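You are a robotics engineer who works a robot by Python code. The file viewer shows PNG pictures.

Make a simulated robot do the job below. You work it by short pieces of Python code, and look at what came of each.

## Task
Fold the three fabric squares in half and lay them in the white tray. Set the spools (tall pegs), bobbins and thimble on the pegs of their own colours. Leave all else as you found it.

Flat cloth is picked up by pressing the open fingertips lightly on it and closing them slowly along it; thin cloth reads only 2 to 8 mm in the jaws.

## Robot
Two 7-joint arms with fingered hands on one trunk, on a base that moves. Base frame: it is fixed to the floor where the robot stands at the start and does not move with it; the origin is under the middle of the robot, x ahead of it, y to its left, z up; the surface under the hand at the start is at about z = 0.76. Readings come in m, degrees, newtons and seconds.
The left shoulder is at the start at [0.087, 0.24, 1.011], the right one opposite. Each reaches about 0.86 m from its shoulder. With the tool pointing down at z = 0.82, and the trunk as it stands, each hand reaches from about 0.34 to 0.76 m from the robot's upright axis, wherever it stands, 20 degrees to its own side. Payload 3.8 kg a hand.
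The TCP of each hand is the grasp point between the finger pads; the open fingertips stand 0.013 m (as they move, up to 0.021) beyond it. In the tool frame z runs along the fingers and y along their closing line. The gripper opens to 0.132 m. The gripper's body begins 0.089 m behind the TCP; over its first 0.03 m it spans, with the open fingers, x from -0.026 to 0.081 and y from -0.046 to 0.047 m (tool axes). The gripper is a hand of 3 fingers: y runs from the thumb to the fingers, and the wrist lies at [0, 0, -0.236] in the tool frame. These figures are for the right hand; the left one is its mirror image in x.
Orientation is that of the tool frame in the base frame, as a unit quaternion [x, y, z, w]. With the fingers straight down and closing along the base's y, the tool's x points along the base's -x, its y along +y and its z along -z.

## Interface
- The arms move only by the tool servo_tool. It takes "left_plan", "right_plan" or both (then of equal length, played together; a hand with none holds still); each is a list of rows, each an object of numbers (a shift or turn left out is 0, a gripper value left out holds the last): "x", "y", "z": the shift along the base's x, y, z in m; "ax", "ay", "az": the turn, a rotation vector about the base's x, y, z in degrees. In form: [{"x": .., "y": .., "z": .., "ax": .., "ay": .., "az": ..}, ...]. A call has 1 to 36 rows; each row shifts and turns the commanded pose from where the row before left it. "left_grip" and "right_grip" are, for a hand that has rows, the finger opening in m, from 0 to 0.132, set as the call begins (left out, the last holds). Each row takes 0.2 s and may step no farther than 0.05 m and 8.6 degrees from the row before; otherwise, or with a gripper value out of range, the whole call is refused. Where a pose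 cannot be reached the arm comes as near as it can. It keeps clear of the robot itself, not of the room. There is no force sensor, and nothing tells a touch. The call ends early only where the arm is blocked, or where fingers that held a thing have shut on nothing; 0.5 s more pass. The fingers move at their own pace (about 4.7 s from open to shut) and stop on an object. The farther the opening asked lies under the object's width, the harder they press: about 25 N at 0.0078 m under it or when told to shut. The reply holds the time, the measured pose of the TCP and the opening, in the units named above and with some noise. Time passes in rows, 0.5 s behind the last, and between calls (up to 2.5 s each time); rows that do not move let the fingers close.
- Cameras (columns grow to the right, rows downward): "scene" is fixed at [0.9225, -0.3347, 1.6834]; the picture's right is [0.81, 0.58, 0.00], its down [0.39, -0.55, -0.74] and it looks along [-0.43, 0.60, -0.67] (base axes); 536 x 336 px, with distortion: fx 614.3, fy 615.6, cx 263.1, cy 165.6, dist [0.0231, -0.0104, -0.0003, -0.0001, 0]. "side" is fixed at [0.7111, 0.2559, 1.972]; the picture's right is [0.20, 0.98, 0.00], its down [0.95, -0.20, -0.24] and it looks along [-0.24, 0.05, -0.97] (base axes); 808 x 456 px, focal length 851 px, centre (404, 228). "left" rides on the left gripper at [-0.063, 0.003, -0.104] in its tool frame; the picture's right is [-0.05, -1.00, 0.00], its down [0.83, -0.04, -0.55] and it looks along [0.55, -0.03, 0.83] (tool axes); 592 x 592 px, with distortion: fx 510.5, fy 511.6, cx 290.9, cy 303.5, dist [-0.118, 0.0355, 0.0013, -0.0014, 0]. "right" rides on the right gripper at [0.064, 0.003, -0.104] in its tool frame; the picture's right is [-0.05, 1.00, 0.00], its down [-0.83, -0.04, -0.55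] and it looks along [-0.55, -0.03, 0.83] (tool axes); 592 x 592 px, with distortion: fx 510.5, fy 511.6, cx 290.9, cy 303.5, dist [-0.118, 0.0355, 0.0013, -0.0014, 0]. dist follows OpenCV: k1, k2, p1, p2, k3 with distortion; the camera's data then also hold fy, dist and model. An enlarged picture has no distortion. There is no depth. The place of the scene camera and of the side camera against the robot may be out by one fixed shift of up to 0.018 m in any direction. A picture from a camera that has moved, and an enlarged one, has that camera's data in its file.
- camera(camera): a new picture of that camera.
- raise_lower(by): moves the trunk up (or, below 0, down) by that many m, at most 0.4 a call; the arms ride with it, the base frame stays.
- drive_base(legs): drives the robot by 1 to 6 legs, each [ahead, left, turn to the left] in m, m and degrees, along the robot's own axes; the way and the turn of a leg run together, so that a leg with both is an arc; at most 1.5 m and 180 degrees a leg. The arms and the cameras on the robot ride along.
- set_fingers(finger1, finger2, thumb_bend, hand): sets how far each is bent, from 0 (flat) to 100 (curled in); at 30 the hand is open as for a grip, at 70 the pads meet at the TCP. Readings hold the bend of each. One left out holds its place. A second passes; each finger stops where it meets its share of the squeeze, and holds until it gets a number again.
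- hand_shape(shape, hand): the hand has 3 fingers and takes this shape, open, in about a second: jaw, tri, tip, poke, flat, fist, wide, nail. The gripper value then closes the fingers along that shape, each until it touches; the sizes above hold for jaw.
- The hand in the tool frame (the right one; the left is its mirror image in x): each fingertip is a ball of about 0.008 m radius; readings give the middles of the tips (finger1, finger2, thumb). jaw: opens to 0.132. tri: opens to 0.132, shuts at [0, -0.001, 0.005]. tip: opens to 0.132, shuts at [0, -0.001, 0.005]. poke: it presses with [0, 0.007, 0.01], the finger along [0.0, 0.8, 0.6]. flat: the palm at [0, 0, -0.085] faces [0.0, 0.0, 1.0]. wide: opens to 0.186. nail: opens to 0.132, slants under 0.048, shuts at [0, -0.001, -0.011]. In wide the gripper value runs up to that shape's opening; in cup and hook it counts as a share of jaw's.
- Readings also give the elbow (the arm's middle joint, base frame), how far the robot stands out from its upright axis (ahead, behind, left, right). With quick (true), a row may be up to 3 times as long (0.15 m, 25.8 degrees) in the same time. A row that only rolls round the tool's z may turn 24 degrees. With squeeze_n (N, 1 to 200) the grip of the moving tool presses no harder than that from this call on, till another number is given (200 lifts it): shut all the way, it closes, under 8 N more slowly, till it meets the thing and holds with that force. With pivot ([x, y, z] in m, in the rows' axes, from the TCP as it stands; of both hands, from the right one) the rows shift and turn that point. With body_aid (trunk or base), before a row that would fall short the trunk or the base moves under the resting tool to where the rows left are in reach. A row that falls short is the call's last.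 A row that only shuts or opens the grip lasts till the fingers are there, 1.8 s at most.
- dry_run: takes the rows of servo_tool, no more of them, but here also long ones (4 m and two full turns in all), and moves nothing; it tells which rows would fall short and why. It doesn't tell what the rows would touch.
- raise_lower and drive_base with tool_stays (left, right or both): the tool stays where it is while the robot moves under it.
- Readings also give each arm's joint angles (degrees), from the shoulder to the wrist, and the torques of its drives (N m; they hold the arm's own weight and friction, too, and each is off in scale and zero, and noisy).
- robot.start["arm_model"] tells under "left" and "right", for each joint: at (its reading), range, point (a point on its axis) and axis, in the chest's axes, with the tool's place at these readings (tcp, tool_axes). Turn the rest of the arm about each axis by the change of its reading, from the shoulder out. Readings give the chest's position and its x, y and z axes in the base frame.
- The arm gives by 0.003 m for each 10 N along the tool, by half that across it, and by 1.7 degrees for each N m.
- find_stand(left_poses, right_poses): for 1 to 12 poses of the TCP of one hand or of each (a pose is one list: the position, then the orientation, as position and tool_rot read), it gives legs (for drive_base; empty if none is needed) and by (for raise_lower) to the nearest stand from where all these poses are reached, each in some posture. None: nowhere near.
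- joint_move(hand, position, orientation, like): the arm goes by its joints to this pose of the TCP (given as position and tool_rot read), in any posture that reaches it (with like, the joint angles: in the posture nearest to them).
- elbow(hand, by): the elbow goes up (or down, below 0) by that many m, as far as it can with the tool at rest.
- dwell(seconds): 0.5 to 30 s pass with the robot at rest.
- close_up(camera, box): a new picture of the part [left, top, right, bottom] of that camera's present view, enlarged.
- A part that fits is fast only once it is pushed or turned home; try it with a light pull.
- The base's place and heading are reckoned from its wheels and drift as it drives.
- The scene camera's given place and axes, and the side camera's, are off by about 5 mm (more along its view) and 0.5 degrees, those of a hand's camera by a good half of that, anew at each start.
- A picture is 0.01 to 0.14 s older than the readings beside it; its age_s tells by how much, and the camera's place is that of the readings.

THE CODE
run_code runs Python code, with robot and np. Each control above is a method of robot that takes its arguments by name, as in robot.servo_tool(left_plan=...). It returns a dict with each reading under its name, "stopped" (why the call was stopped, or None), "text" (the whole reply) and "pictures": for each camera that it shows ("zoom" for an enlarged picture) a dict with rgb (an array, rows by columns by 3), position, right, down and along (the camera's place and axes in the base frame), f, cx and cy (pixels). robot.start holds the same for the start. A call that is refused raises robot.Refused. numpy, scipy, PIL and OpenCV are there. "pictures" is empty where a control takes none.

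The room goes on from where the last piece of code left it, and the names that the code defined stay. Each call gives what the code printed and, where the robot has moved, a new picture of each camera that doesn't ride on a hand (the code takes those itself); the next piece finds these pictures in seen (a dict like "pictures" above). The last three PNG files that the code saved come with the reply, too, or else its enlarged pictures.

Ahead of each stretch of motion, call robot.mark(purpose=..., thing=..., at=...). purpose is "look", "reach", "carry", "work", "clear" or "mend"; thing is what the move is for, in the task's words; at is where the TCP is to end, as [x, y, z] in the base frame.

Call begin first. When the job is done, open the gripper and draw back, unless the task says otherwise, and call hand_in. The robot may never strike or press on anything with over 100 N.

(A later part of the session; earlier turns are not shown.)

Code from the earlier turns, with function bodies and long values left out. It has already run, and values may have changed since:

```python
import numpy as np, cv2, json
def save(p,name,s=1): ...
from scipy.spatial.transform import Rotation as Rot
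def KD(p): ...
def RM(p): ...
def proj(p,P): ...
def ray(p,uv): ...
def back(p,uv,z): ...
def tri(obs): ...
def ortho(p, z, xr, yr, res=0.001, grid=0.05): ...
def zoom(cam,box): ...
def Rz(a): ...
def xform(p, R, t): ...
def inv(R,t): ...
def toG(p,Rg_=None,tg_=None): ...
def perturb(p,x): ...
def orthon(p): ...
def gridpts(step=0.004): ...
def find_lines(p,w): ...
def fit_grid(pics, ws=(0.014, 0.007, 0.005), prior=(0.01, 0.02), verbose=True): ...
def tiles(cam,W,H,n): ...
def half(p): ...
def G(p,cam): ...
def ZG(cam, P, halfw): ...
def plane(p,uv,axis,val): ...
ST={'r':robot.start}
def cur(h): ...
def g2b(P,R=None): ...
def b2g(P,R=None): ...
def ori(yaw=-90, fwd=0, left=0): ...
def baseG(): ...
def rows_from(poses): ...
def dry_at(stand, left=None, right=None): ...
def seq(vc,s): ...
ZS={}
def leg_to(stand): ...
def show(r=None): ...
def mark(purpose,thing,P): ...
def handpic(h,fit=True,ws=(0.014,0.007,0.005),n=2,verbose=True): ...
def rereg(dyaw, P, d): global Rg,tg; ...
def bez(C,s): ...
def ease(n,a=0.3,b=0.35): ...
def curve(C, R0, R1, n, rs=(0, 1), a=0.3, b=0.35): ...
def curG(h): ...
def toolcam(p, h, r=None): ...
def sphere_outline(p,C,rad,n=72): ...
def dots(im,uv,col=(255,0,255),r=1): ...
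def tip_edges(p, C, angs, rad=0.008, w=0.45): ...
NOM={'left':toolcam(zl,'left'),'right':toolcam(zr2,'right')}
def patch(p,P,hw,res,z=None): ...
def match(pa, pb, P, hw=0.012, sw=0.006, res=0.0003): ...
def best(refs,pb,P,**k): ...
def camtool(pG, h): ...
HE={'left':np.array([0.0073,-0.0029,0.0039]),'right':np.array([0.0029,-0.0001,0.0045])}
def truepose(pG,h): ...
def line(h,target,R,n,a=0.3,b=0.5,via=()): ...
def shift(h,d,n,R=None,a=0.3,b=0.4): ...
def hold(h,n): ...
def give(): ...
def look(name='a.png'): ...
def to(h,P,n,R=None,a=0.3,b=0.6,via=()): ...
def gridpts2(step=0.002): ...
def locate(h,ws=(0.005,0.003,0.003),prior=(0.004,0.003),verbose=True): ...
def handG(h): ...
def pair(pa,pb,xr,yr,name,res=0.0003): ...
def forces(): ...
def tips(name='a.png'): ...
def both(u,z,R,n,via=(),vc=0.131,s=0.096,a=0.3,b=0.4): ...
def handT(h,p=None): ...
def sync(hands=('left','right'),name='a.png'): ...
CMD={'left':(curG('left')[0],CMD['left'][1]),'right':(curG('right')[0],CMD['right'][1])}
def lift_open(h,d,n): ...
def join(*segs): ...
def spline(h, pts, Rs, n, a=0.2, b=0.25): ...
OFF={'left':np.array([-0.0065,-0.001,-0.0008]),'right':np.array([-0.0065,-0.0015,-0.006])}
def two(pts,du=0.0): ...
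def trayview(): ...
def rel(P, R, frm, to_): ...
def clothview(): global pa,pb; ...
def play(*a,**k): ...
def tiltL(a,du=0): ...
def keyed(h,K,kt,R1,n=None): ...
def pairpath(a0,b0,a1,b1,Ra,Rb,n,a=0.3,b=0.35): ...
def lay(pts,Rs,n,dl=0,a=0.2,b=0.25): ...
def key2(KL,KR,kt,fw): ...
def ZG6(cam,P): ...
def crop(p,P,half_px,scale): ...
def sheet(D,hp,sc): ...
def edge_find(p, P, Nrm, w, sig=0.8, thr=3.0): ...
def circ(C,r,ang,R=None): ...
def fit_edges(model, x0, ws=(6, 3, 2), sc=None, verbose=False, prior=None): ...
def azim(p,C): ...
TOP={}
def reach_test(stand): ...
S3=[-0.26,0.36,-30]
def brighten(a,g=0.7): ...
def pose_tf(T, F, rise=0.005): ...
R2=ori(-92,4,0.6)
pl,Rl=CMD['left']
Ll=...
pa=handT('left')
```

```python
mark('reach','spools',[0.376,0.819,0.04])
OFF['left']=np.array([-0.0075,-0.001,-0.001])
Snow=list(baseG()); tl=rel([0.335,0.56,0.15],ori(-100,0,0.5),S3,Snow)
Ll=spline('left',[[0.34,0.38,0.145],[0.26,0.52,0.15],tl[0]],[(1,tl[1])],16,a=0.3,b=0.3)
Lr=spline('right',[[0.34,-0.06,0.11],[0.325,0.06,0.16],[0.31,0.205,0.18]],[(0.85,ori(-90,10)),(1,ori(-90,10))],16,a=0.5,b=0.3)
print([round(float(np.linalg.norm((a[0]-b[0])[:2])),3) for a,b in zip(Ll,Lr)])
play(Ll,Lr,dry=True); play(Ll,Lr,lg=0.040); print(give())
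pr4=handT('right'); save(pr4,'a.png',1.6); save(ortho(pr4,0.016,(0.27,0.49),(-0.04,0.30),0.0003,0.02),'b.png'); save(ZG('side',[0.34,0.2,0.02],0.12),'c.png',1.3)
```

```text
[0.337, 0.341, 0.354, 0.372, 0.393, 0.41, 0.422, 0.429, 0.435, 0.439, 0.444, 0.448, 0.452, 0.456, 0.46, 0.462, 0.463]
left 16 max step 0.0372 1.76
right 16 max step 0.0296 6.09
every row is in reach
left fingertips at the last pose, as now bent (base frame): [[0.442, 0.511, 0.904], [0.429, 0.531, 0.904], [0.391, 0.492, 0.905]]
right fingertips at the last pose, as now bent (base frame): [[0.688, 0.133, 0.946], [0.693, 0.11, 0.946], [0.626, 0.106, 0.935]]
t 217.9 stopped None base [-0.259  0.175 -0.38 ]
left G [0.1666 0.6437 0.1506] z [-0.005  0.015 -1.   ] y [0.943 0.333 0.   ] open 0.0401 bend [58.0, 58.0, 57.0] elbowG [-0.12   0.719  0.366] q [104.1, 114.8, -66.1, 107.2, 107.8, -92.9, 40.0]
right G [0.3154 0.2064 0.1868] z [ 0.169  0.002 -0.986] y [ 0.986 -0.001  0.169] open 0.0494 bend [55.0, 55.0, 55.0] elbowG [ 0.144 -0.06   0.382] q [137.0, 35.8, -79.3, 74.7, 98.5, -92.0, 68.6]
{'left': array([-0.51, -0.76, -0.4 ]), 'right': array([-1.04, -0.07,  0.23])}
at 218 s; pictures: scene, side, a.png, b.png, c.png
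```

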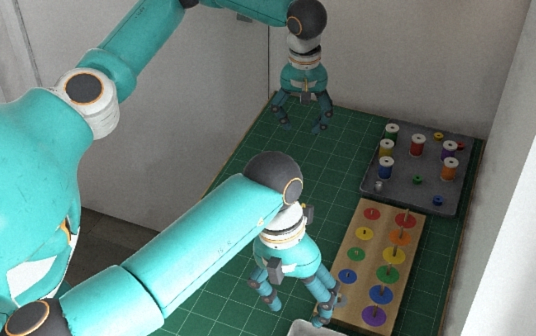

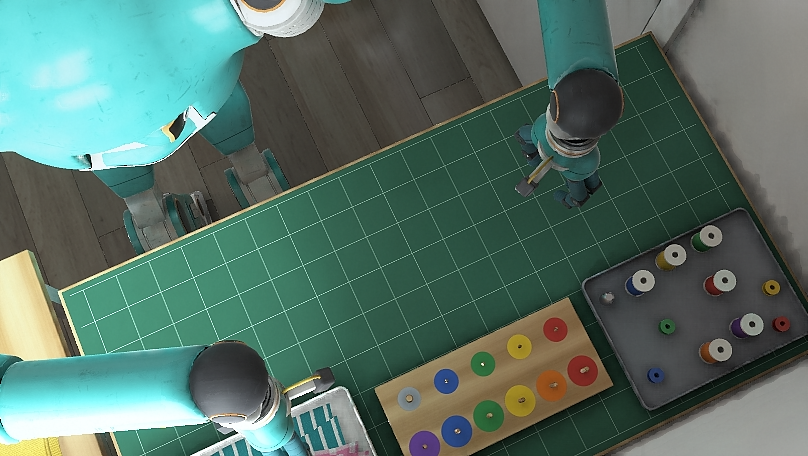

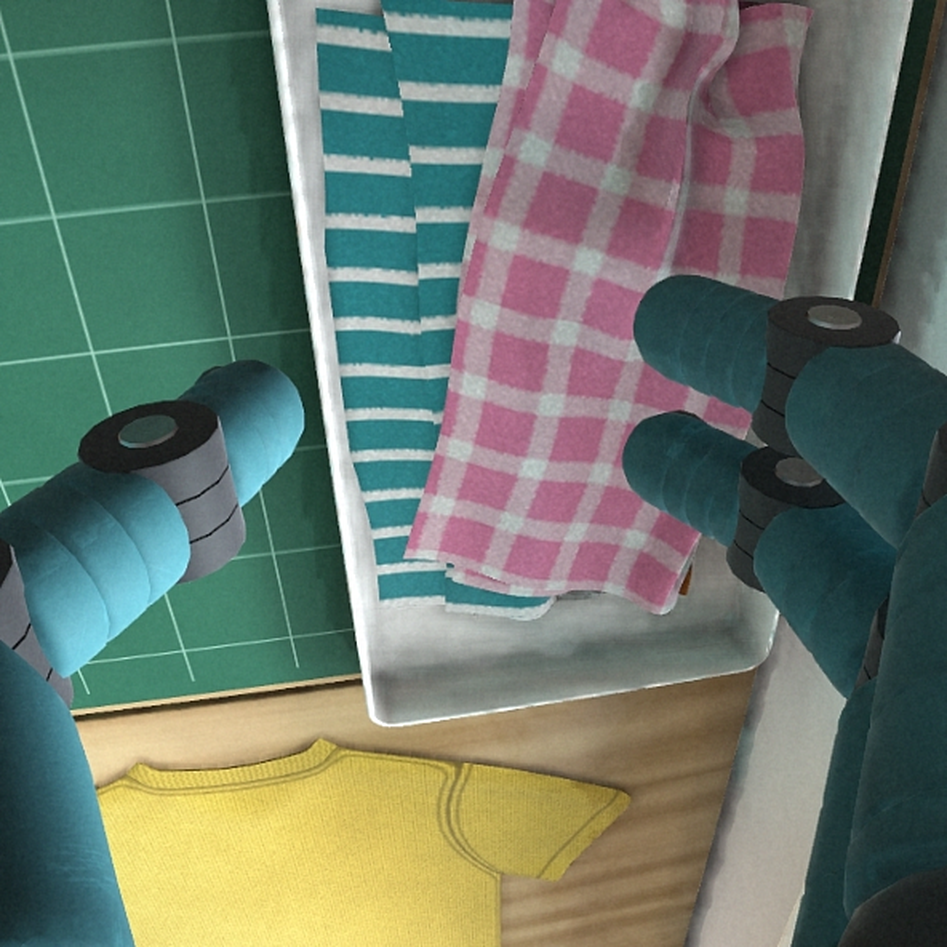

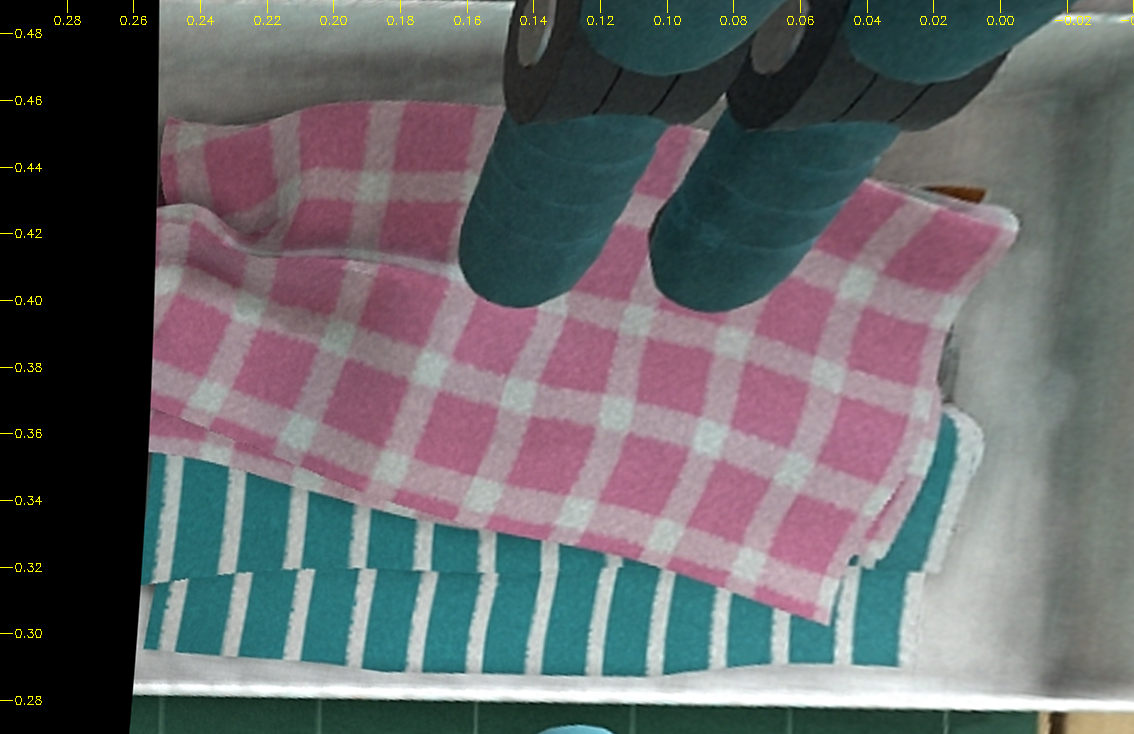

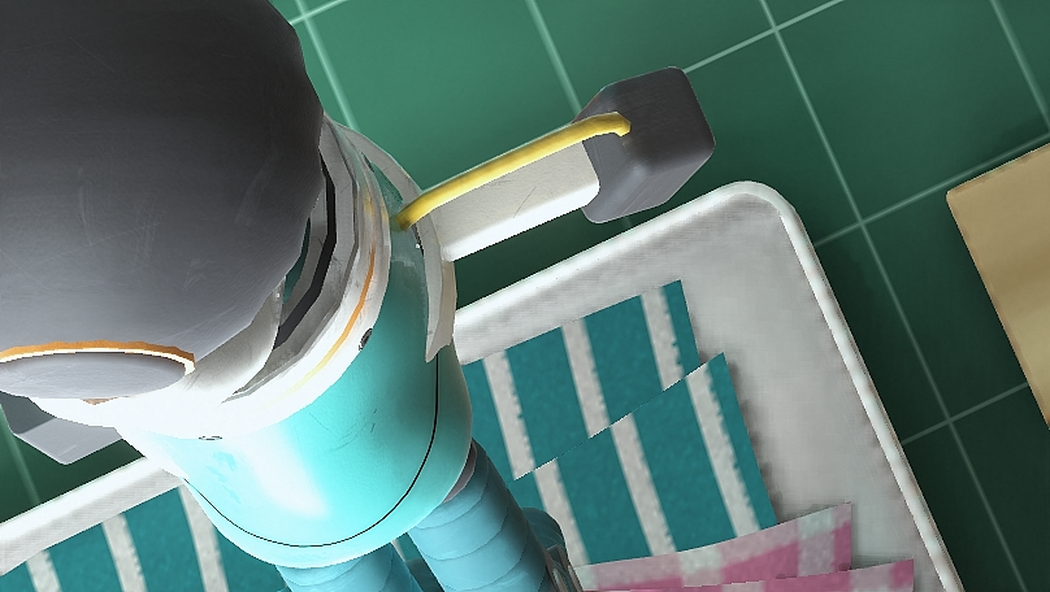

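```python
print(leg_to(S3))
ST['r']=robot.drive_base(legs=[leg_to(S3)]); show()
for h in ('left','right'): CMD[h]=curG(h)
look()
```

```text
[-0.05006968076757528, 0.17973857852670927, -29.619999999999997]
t 220.3 stopped None base [ -0.26    0.356 -29.98 ]
left G [0.3396 0.5571 0.1505] z [ 0.002  0.016 -1.   ] y [ 0.984 -0.176 -0.001] open 0.0401 bend [58.0, 58.0, 57.0] elbowG [0.128 0.763 0.366] q [104.1, 114.8, -66.1, 107.2, 107.8, -92.9, 40.1]
right G [0.2529 0.1027 0.187 ] z [ 0.149 -0.083 -0.985] y [ 0.857 -0.486  0.171] open 0.0494 bend [55.0, 55.0, 55.0] elbowG [-0.028 -0.044  0.382] q [136.9, 35.9, -79.3, 74.8, 98.5, -92.0, 68.6]
at 220 s; pictures: scene, side, a.png
```

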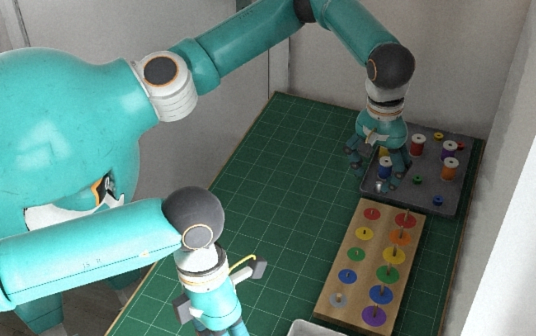

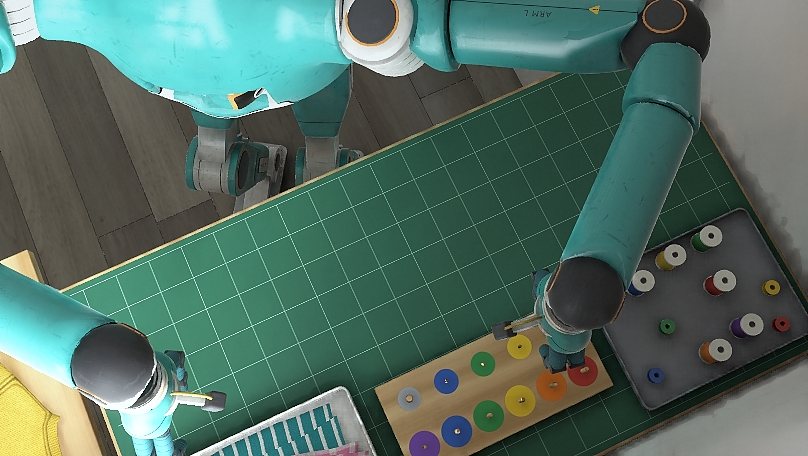

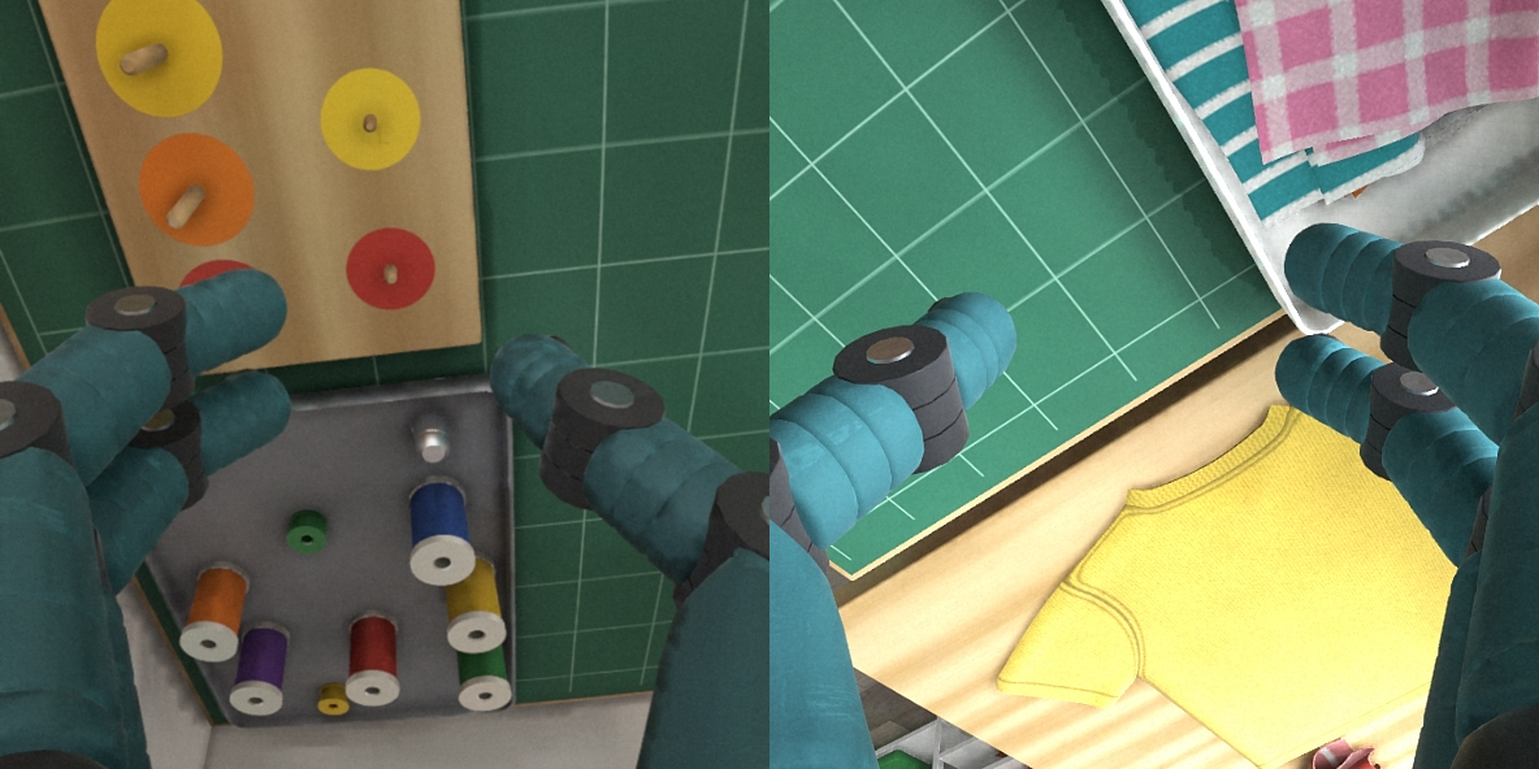

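```python
pg,x=locate('left',ws=(0.014,0.007,0.004,0.003),prior=(0.008,0.008)); P,R=truepose(pg,'left'); p,Rc=curG('left')
print('true',P.round(4),'diff',((P-p)*1000).round(1),'rot diff',np.degrees((R*Rc.inv()).as_rotvec()).round(2))
PEG={'purple spool':(0.403,0.351),'blue spool':(0.403,0.399),'green spool':(0.403,0.447),'yellow spool':(0.403,0.495),'orange spool':(0.403,0.543),'red spool':(0.403,0.591),
'thimble':(0.336,0.359),'blue bobbin':(0.336,0.415),'green bobbin':(0.336,0.471),'yellow bobbin':(0.336,0.528),'red bobbin':(0.336,0.584)}
def best(D,P):
    sc=[]
    for k,p in D.items():
        if not k.startswith('b'): continue
        uv=proj(p,P)[0]; H,W=p['rgb'].shape[:2]; sc.append((min(uv[0],W-uv[0],uv[1],H-uv[1]),k))
    return max(sc)
QS={};QC={}
for k,(u,v) in PEG.items():
    m,kk=best(ZS,[u,v,0.02]); QS[k]=ZS[kk] if v>0.48 else ZG6('side',[u,v,0.02]); QC[k]=ZG6('scene',[u,v,0.03]); print(k,round(m),kk,round(QS[k]['f']))
kp=list(PEG)
def sheet2(D,hp,sc,z):
    ims=[crop(D[k],[*PEG[k],z],hp,sc) for k in kp]; ims.append(ims[0]*0)
    return np.vstack([np.hstack(ims[i:i+4]) for i in (0,4,8)])
save(sheet2(QS,100,1.8,0.018),'a.png'); save(sheet2(QC,100,1.8,0.03),'b.png')
```

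```text
n 675 med|r| mm 0.016 rot deg [ 0.1  -0.3  -0.49] shift mm [-1.4 -6.9 -0.6] sd [0.1 0.  0.1]
true [0.3339 0.5496 0.1497] diff [-5.7 -7.4 -0.8] rot diff [-0.55 -0.2  -0.5 ]
purple spool 50 b4 5093
blue spool 133 b4 5093
green spool 157 b5 5093
yellow spool 217 b5 4619
orange spool 166 b6 4675
red spool 208 b6 4675
thimble 185 b1 5093
blue bobbin 175 b1 5093
green bobbin 206 b2 5093
yellow bobbin 167 b3 4732
red bobbin 194 b3 4732
at 220 s; pictures: a.png, b.png
```

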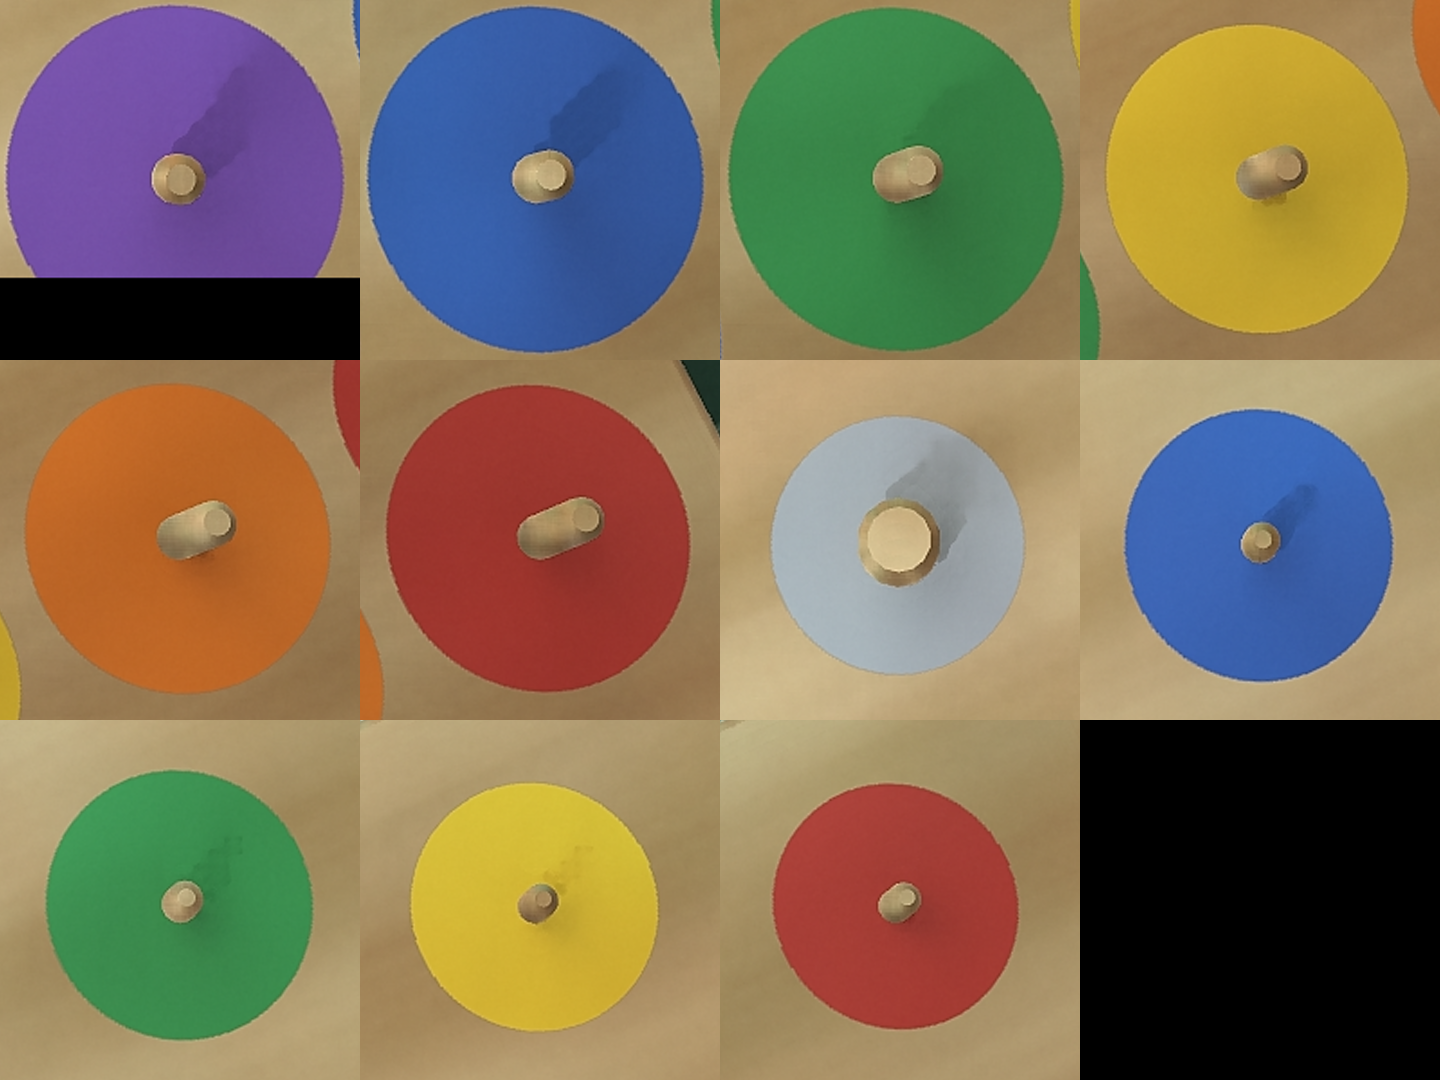

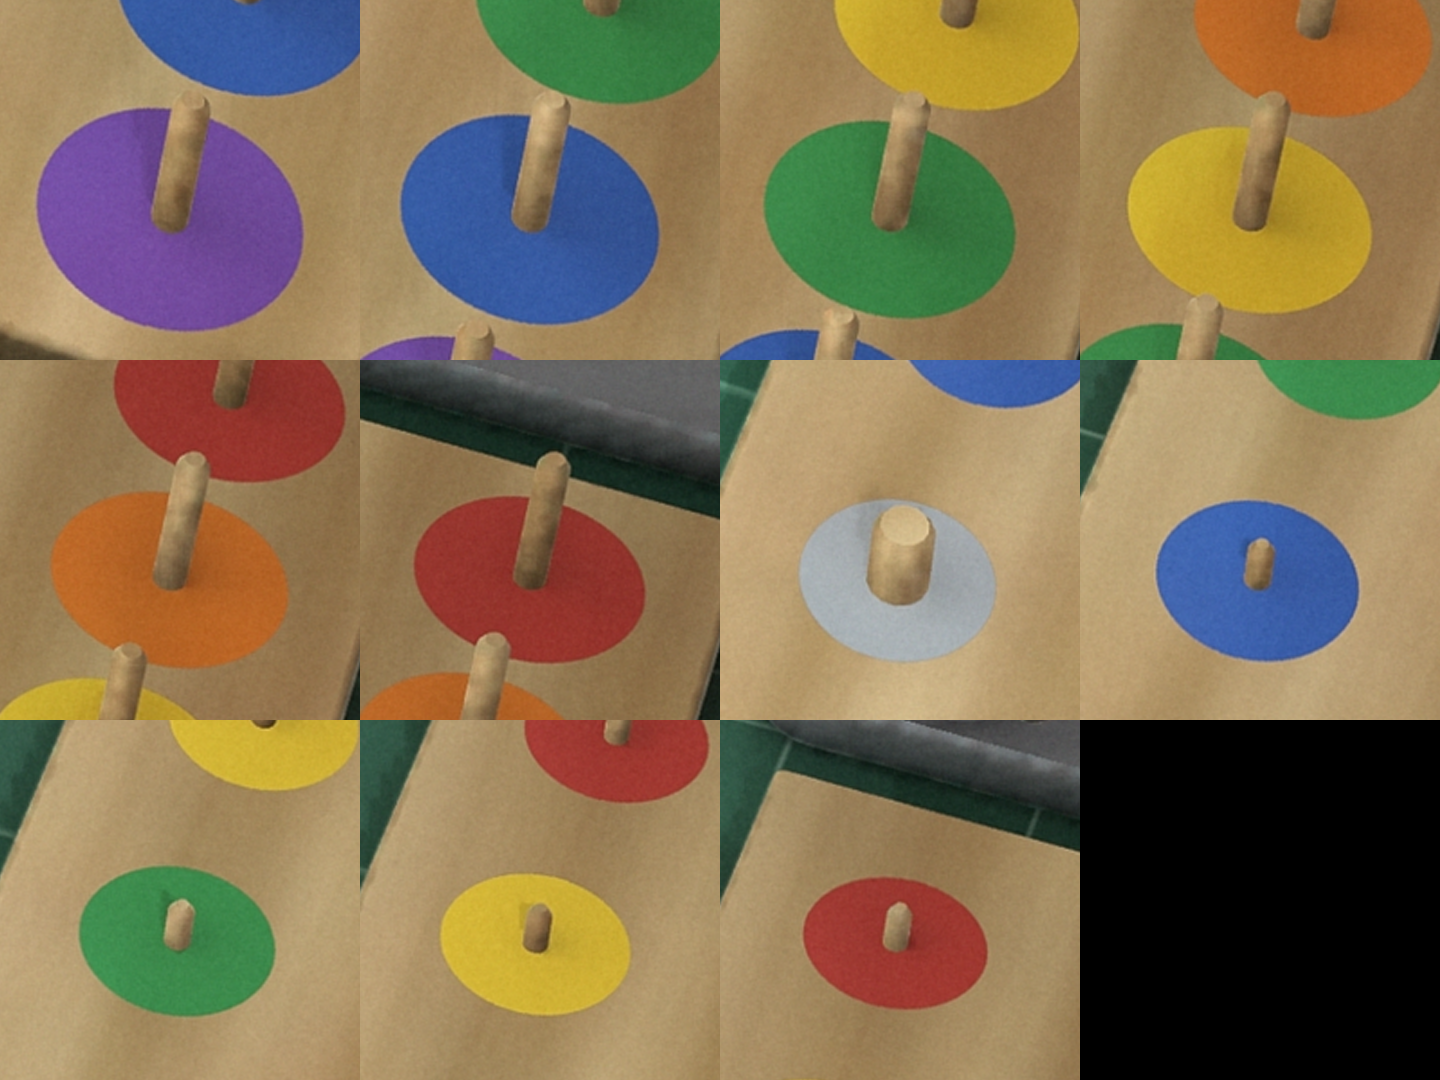

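```python
rereg(-0.5,[0.3396,0.557,0],[0.0015,-0.0062,0])
for h in ('left','right'): CMD[h]=curG(h)
ts=[(181,180),(551,175),(921,172),(1288,166),(217,522),(586,518),(899,539),(1263,539),(186,897),(543,898),(907,897)]
tc=[(193,99),(552,100),(912,99),(1273,99),(193,458),(554,458),(904,526),(1262,542),(181,903),(540,907),(900,906)]
DISC={};TIP={}
for i,k in enumerate(kp):
    o=np.array([i%4,i//4])*360+180
    a=proj(QS[k],[*PEG[k],0.018])[0]+(np.array(ts[i])-o)/1.8; b=proj(QC[k],[*PEG[k],0.03])[0]+(np.array(tc[i])-o)/1.8
    X,e=tri([(QS[k],a),(QC[k],b)]); TIP[k]=X
    r0=0.022 if 'spool' in k else 0.0175 if 'bobbin' in k else 0.0165
    def model(x,k=k): return [(p,circ(x[:3],x[3],np.linspace(0,2*np.pi,120))) for p in (QS[k],QC[k])]
    x,m,n,_=fit_edges(model,[X[0],X[1],0.016,r0],ws=(10,5,2.5,2)); DISC[k]=x
    print(k,'tip',X.round(4),np.round(e,4),'disc',x.round(4),round(m,2),n)
sync(('left',))
```

```text
purple spool tip [0.4026 0.3505 0.0522] [0. 0.] disc [0.4025 0.3504 0.0203 0.0211] 0.12 198
blue spool tip [0.4025 0.3985 0.0516] [0.0001 0.0001] disc [0.4025 0.3984 0.0203 0.0211] 0.12 238
green spool tip [0.4025 0.4464 0.0519] [0.0003 0.0003] disc [0.4025 0.4464 0.0203 0.0211] 0.11 238
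yellow spool tip [0.4024 0.4946 0.0516] [0.0001 0.0001] disc [0.4025 0.4944 0.0201 0.021 ] 0.14 231
orange spool tip [0.4024 0.5425 0.0519] [0.0002 0.0002] disc [0.4025 0.5424 0.0201 0.0211] 0.08 234
red spool tip [0.4025 0.5905 0.0519] [0.0001 0.0001] disc [0.4025 0.5904 0.0201 0.0211] 0.11 234
thimble tip [0.3365 0.3585 0.0346] [0.0001 0.0001] disc [0.3365 0.3584 0.0204 0.016 ] 0.08 240
blue bobbin tip [0.3365 0.4145 0.0303] [0.0001 0.0001] disc [0.3365 0.4144 0.0203 0.017 ] 0.12 240
green bobbin tip [0.3364 0.4704 0.03  ] [0.0001 0.0001] disc [0.3365 0.4704 0.0201 0.0171] 0.11 240
yellow bobbin tip [0.3364 0.5265 0.0298] [0. 0.] disc [0.3365 0.5265 0.0201 0.0171] 0.07 240
red bobbin tip [0.3365 0.5825 0.03  ] [0.0001 0.0001] disc [0.3365 0.5825 0.0203 0.0171] 0.11 240
n 673 med|r| mm 0.017 rot deg [ 0.1  -0.29  0.01] shift mm [-2.3 -0.7 -0.6] sd [0.1 0.  0.1]
left true [0.3339 0.5496 0.1497] OFF [-7.24 -1.24 -0.81] z [ 0.0053  0.0058 -1.    ] y [ 0.9827 -0.1849  0.0042]
at 220 s; pictures: a.png
```

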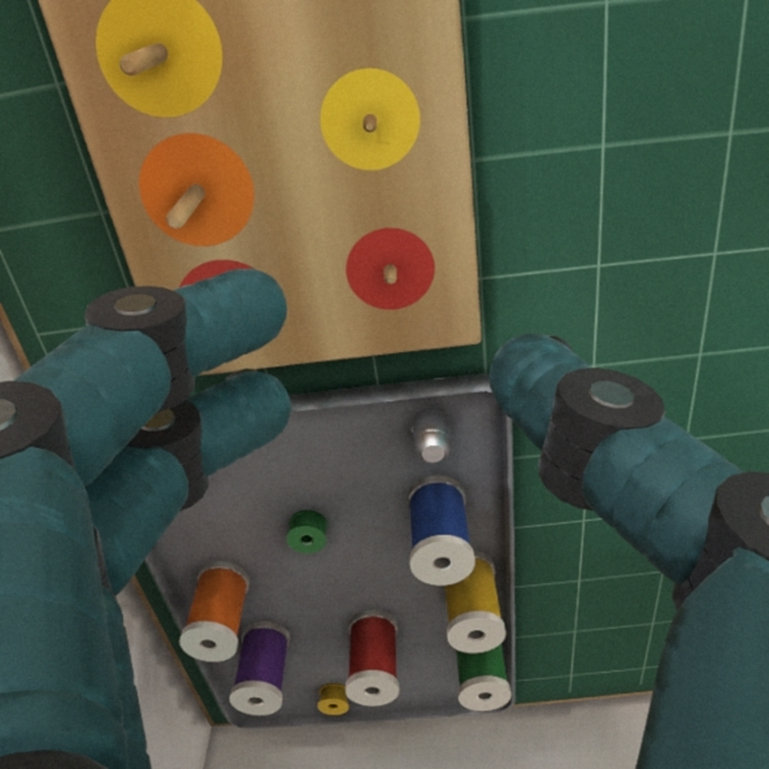

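```python
print(NOM['left'].keys(), HE)
a=ZG('side',[0.39,0.62,0.03],0.34); save(a,'a.png',1.5)
b=ZG('scene',[0.39,0.62,0.03],0.2); save(b,'b.png',2)
c=robot.camera(camera='left')['pictures']['left']; save(c,'c.png',1.3)
```

```text
dict_keys(['position', 'right', 'down', 'along', 'f', 'cx', 'cy', 'age_s', 'rgb']) {'left': array([ 0.0073, -0.0029,  0.0039]), 'right': array([ 0.0029, -0.0001,  0.0045])}
at 220 s; pictures: a.png, b.png, c.png
```

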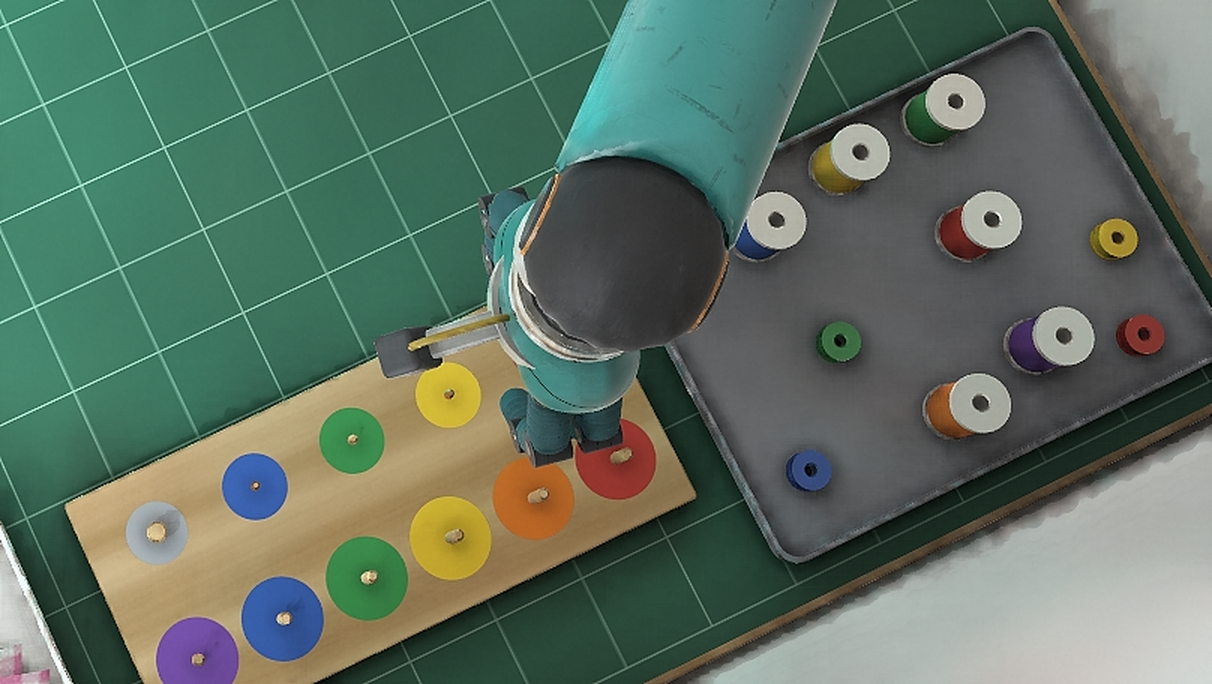

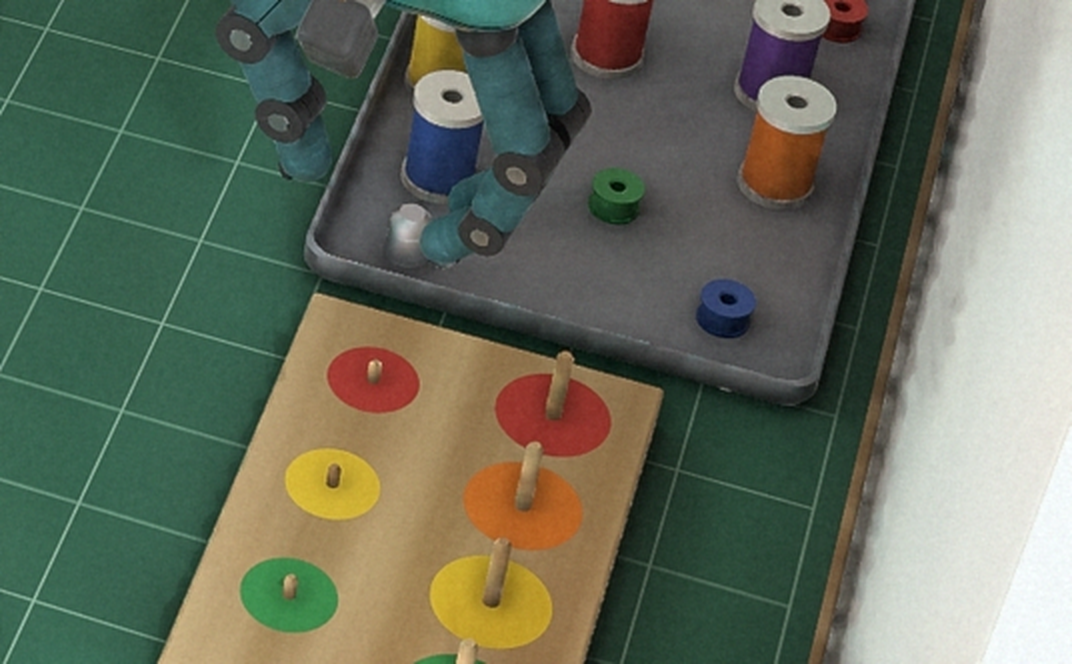

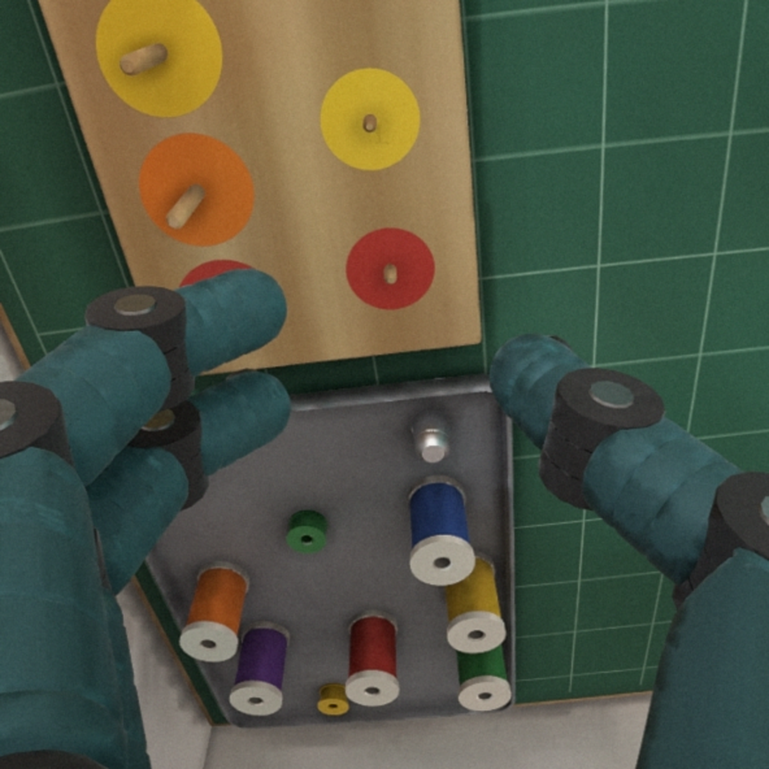

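```python
s=ZG6('scene',[0.30,0.67,0.01]); save(s,'a.png',2)
s2=ZG6('scene',[0.47,0.66,0.01]); d2=ZG6('side',[0.47,0.66,0.01])
ims=[]
for z in (0.008,0.012,0.016,0.02):
    ims.append(np.vstack([ortho(p,z,(0.45,0.51),(0.63,0.69),res=0.0002,grid=0.01) for p in (s2,d2)]))
save(np.hstack(ims),'b.png')
print(ST['r'].keys())
print(ST['r']['left_tips'] if 'left_tips' in ST['r'] else [ (k,v) for k,v in ST['r'].items() if 'tip' in k])
```

```text
dict_keys(['stopped', 'text', 't', 'left_position', 'left_tool_rot', 'left_opening', 'left_shape', 'left_bend', 'left_fingertips', 'left_joint angles', 'left_joint torques', 'left_elbow', 'right_position', 'right_tool_rot', 'right_opening', 'right_shape', 'right_bend', 'right_fingertips', 'right_joint angles', 'right_joint torques', 'right_elbow', 'trunk travel left (down, up)', 'robot x, y, heading', 'stands out', 'chest position', 'chest axes', 'pictures'])
[('left_fingertips', [[-0.0118, 0.0279, 0.0053], [0.0114, 0.0289, 0.0058], [0.0005, -0.0289, 0.0041]]), ('right_fingertips', [[0.0115, 0.0332, 0.0052], [-0.0125, 0.033, 0.0059], [-0.0004, -0.0337, 0.0044]])]
at 220 s; pictures: a.png, b.png
```

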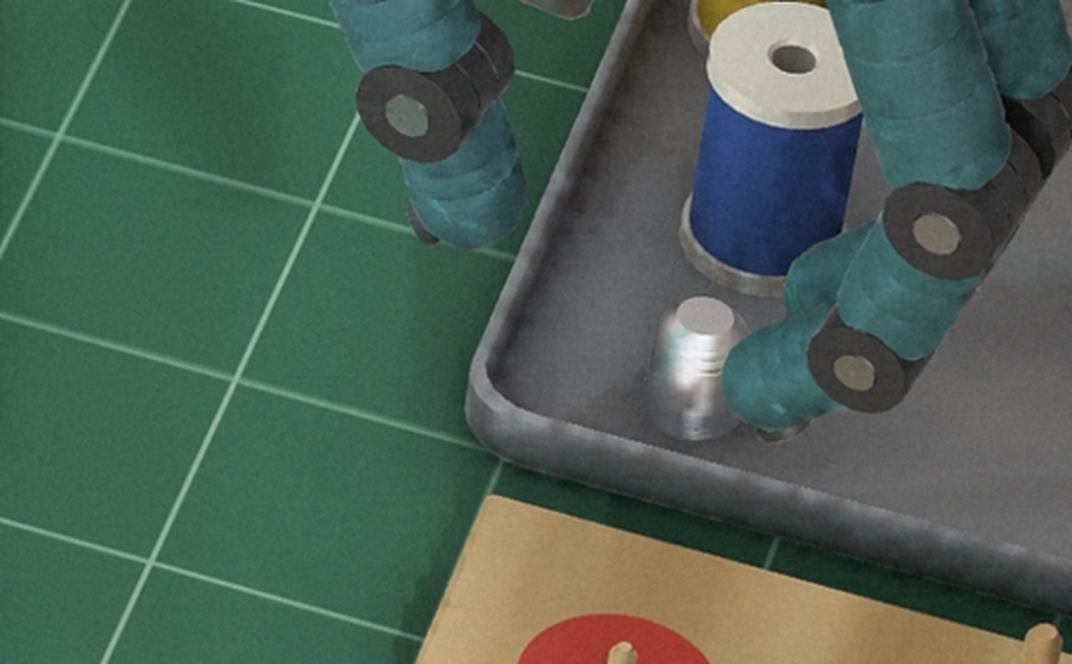

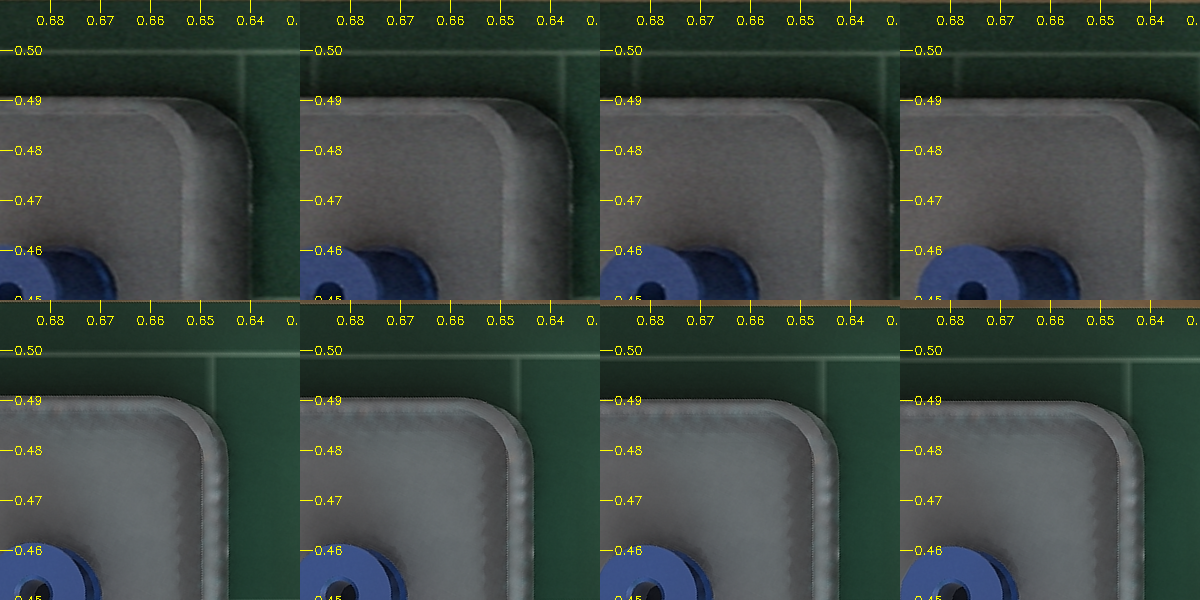

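```python
def hand_caps(op):
    d=(op-0.04)/2; C=[]
    T=[np.array([0,-0.0288-d,0.0038]),np.array([0,-0.0366-0.8*d,-0.0153]),np.array([0,-0.0527-0.4*d,-0.0449]),np.array([0,-0.035,-0.09])]
    C+=[(T[0],T[1],0.009),(T[1],T[2],0.0105),(T[2],T[3],0.013)]
    C+=[(T[1]+[-0.006,0,0],T[1]+[0.006,0,0],0.0095),(T[2]+[-0.007,0,0],T[2]+[0.007,0,0],0.0105)]
    for s in (-1,1):
        F=[np.array([s*0.012,0.0284+d,0.0055]),np.array([s*0.012,0.0433+0.8*d,-0.0117]),np.array([s*0.012,0.052+0.4*d,-0.0439]),np.array([s*0.012,0.035,-0.09])]
        C+=[(F[0],F[1],0.008),(F[1],F[2],0.009),(F[2],F[3],0.011),(F[1]+[-0.005,0,0],F[1]+[0.005,0,0],0.0085),(F[2]+[-0.006,0,0],F[2]+[0.006,0,0],0.009)]
    return C
def hand_balls(op):
    B=[]
    for a,b,r in hand_caps(op):
        for t in np.linspace(0,1,6): B.append(np.r_[a+(b-a)*t,r])
    for a in np.linspace(0,2*np.pi,16,endpoint=False):
        for z in (-0.10,-0.13,-0.17,-0.236): B.append([0.038*np.cos(a),0.038*np.sin(a),z,0.011])
    B+=[[-0.068,0,-0.108,0.018],[0.045,0,-0.108,0.013]]
    return np.array(B)
# scene as upright cylinders: name -> [u,v,z0,z1,r]
CYL={n:np.array([t[0],t[1],0.004,t[2],0.0095 if n=='thimble' else t[3]]) for n,t in TOP.items()}
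for n,t in TIP.items(): CYL['peg '+n]=np.array([t[0],t[1],0.02,t[2],0.005 if n=='thimble' else 0.003])
def dcyl(P,c):
    dr=np.hypot(P[:,0]-c[0],P[:,1]-c[1])-c[4]; dz=P[:,2]-c[3]
    return np.where((dr>0)&(dz>0),np.hypot(dr,dz),np.maximum(dr,dz))
def dbox(P,lo,hi):
    q=np.maximum(np.array(lo)-P,P-np.array(hi)); return np.linalg.norm(np.maximum(q,0),axis=1)+np.minimum(q.max(1),0)
BOX={'rim near':([0.289,0.644,0],[0.294,0.922,0.0135]),'rim far':([0.486,0.644,0],[0.491,0.922,0.0135]),'rim right':([0.289,0.644,0],[0.491,0.649,0.0135]),'rim left':([0.289,0.917,0],[0.491,0.922,0.0135]),
     'back wall':([0.522,-1,-1],[1,2,3]),'left wall':([-1,0.955,-1],[1,2,3]),'board':([0.3,0.31,0],[0.44,0.63,0.0202])}
def clear(P,R,op,skip=(),cyl=None,extra=None):
    B=hand_balls(op)
    if extra is not None: B=np.vstack([B,extra])
    Q=np.array(P)+R.apply(B[:,:3]); out={}
    for n,c in (cyl or CYL).items():
        if n not in skip: out[n]=(dcyl(Q,c)-B[:,3]).min()
    for n,(lo,hi) in BOX.items():
        if n not in skip: out[n]=(dbox(Q,lo,hi)-B[:,3]).min()
    k=min(out,key=out.get); return round(float(out[k]),4),k
LEV=Rot.from_euler('x',2.4,degrees=True)
def og(yaw,fwd=0,left=0): return ori(yaw,fwd,left)*LEV
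print(og(-90).apply([[0,0.02,0.0055],[0,-0.02,0.0038],[0,0,1]]))
SP=np.array([0,0.0022,0.0047])   # the spool's axis at the height of the tips, tool frame
def pick_pose(n,yaw,zt=0.028):
    R=og(yaw); return np.r_[TOP[n][:2],zt]-R.apply(SP),R
order=['blue spool','yellow spool','red spool','green spool','orange spool','purple spool']
gone=[]
for n in order:
    gone.append(n); print(n)
    for yaw in (-60,-75,-90,-105,-120,-135,-150,-165,-180):
        P,R=pick_pose(n,yaw)
        print('  ',yaw,min(clear(P+[0,0,dz],R,0.04,gone) for dz in (0,0.01,0.02,0.03)),end=';')
    print()
```

```text
[[ 0.0198  0.     -0.0063]
 [-0.0201 -0.     -0.003 ]
 [-0.0419 -0.     -0.9991]]
blue spool
   -60 (0.0096, 'rim near');   -75 (0.0085, 'rim near');   -90 (0.0082, 'rim near');   -105 (0.0085, 'rim near');   -120 (0.0096, 'rim near');   -135 (0.0034, 'yellow spool');   -150 (-0.003, 'yellow spool');   -165 (-0.0044, 'yellow spool');   -180 (-0.0037, 'yellow spool');
yellow spool
   -60 (0.0063, 'red spool');   -75 (0.0058, 'red spool');   -90 (0.0083, 'rim near');   -105 (0.008, 'rim near');   -120 (0.0077, 'rim near');   -135 (0.0077, 'rim near');   -150 (0.0012, 'green spool');   -165 (-0.0037, 'green spool');   -180 (-0.0043, 'green spool');
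red spool
   -60 (0.0002, 'purple spool');   -75 (-0.001, 'purple spool');   -90 (0.0019, 'green spool');   -105 (-0.0011, 'purple spool');   -120 (0.0017, 'purple spool');   -135 (0.0083, 'green spool');   -150 (0.0171, 'green spool');   -165 (0.027, 'green spool');   -180 (0.0362, 'yellow bobbin');
green spool
   -60 (0.0079, 'rim near');   -75 (0.0087, 'rim near');   -90 (0.0091, 'rim near');   -105 (0.0087, 'rim near');   -120 (0.0079, 'rim near');   -135 (0.0077, 'rim near');   -150 (0.0081, 'rim near');   -165 (0.011, 'rim near');   -180 (0.0064, 'rim near');
orange spool
   -60 (0.0034, 'back wall');   -75 (0.0021, 'back wall');   -90 (0.0034, 'back wall');   -105 (0.0021, 'back wall');   -120 (0.0034, 'back wall');   -135 (0.0028, 'purple spool');   -150 (-0.0041, 'purple spool');   -165 (-0.0059, 'purple spool');   -180 (-0.0054, 'purple spool');
purple spool
   -60 (0.0103, 'rim far');   -75 (0.0105, 'rim far');   -90 (0.0122, 'rim far');   -105 (0.0105, 'rim far');   -120 (0.0103, 'rim far');   -135 (0.0116, 'rim far');   -150 (0.0144, 'rim far');   -165 (0.0187, 'rim far');   -180 (0.0145, 'red bobbin');
at 220 s; pictures: none, as the robot has not moved
```

```python
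LEV=Rot.from_euler('x',-2.4,degrees=True)
print(og(-90).apply([[0,0.02,0.0055],[0,-0.02,0.0038],[0,0,1]]))
order=['blue spool','yellow spool','orange spool','purple spool','red spool','green spool']
gone=[]
for n in order:
    gone.append(n); print(n)
    for yaw in (-60,-75,-90,-105,-120,-135,-150):
        P,R=pick_pose(n,yaw)
        print('  ',yaw,min(clear(P+[0,0,dz],R,0.038,gone+['rim near','rim far']) for dz in (0,0.01,0.02,0.03)),end=';')
    print()
for n,yaw in zip(order,(-95,-100,-90,-120,-65,-90)):
    P,R=pick_pose(n,yaw)
    L=[CMD['left'],(P+[0,0,0.07]-OFF['left'],R),(P-OFF['left'],R)]
    print(n); play(left=L,dry=True)
show()
```

```text
[[ 0.0202  0.     -0.0047]
 [-0.0198 -0.     -0.0046]
 [ 0.0419  0.     -0.9991]]
blue spool
   -60 (0.0219, 'yellow spool');   -75 (0.0268, 'green bobbin');   -90 (0.0264, 'green bobbin');   -105 (0.0193, 'thimble');   -120 (0.0122, 'thimble');   -135 (0.003, 'yellow spool');   -150 (-0.0037, 'yellow spool');
yellow spool
   -60 (0.0098, 'red spool');   -75 (0.0083, 'red spool');   -90 (0.0108, 'red spool');   -105 (0.0185, 'red spool');   -120 (0.0198, 'green spool');   -135 (0.0097, 'green spool');   -150 (0.0007, 'green spool');
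orange spool
   -60 (0.0072, 'back wall');   -75 (0.0064, 'back wall');   -90 (0.0079, 'back wall');   -105 (0.0064, 'back wall');   -120 (0.0072, 'back wall');   -135 (0.0025, 'purple spool');   -150 (-0.0048, 'purple spool');
purple spool
   -60 (0.009, 'red spool');   -75 (0.0033, 'red spool');   -90 (0.0009, 'red spool');   -105 (0.0053, 'red spool');   -120 (0.0114, 'red spool');   -135 (0.0203, 'red spool');   -150 (0.0259, 'red bobbin');
red spool
   -60 (0.0145, 'green spool');   -75 (0.0059, 'green spool');   -90 (0.0002, 'green spool');   -105 (-0.0025, 'green spool');   -120 (0.0018, 'green spool');   -135 (0.0078, 'green spool');   -150 (0.017, 'green spool');
green spool
   -60 (0.05, 'rim left');   -75 (0.0566, 'rim left');   -90 (0.0592, 'yellow bobbin');   -105 (0.0628, 'left wall');   -120 (0.0579, 'rim left');   -135 (0.0515, 'rim left');   -150 (0.0474, 'rim left');
blue spool
left 2 max step 0.1749 6.22
every row is in reach
left fingertips at the last pose, as now bent (base frame): [[0.585, 0.615, 0.788], [0.582, 0.638, 0.787], [0.527, 0.618, 0.787]]
yellow spool
left 2 max step 0.2316 2.69
every row is in reach
left fingertips at the last pose, as now bent (base frame): [[0.558, 0.665, 0.788], [0.557, 0.689, 0.787], [0.5, 0.673, 0.787]]
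orange spool
left 2 max step 0.2517 10.96
every row is in reach
left fingertips at the last pose, as now bent (base frame): [[0.698, 0.694, 0.788], [0.692, 0.717, 0.787], [0.64, 0.692, 0.787]]
purple spool
left 2 max step 0.2981 19.53
every row is in reach
left fingertips at the last pose, as now bent (base frame): [[0.667, 0.733, 0.788], [0.673, 0.756, 0.787], [0.615, 0.76, 0.787]]
red spool
left 2 max step 0.2757 35.74
every row is in reach
left fingertips at the last pose, as now bent (base frame): [[0.607, 0.739, 0.788], [0.592, 0.758, 0.787], [0.555, 0.713, 0.787]]
green spool
left 2 max step 0.2891 10.96
every row is in reach
left fingertips at the last pose, as now bent (base frame): [[0.543, 0.726, 0.788], [0.538, 0.75, 0.787], [0.485, 0.725, 0.787]]
t 220.3 stopped None base [ -0.26    0.355 -30.48 ]
left G [0.3411 0.5509 0.1505] z [ 0.002  0.016 -1.   ] y [ 0.983 -0.185 -0.001] open 0.0401 bend [58.0, 58.0, 57.0] elbowG [0.131 0.759 0.366] q [104.1, 114.8, -66.1, 107.2, 107.8, -92.9, 40.1]
right G [0.2505 0.0973 0.187 ] z [ 0.149 -0.084 -0.985] y [ 0.853 -0.494  0.171] open 0.0494 bend [55.0, 55.0, 55.0] elbowG [-0.032 -0.047  0.382] q [136.9, 35.9, -79.3, 74.8, 98.5, -92.0, 68.6]
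at 220 s; pictures: scene, side
```

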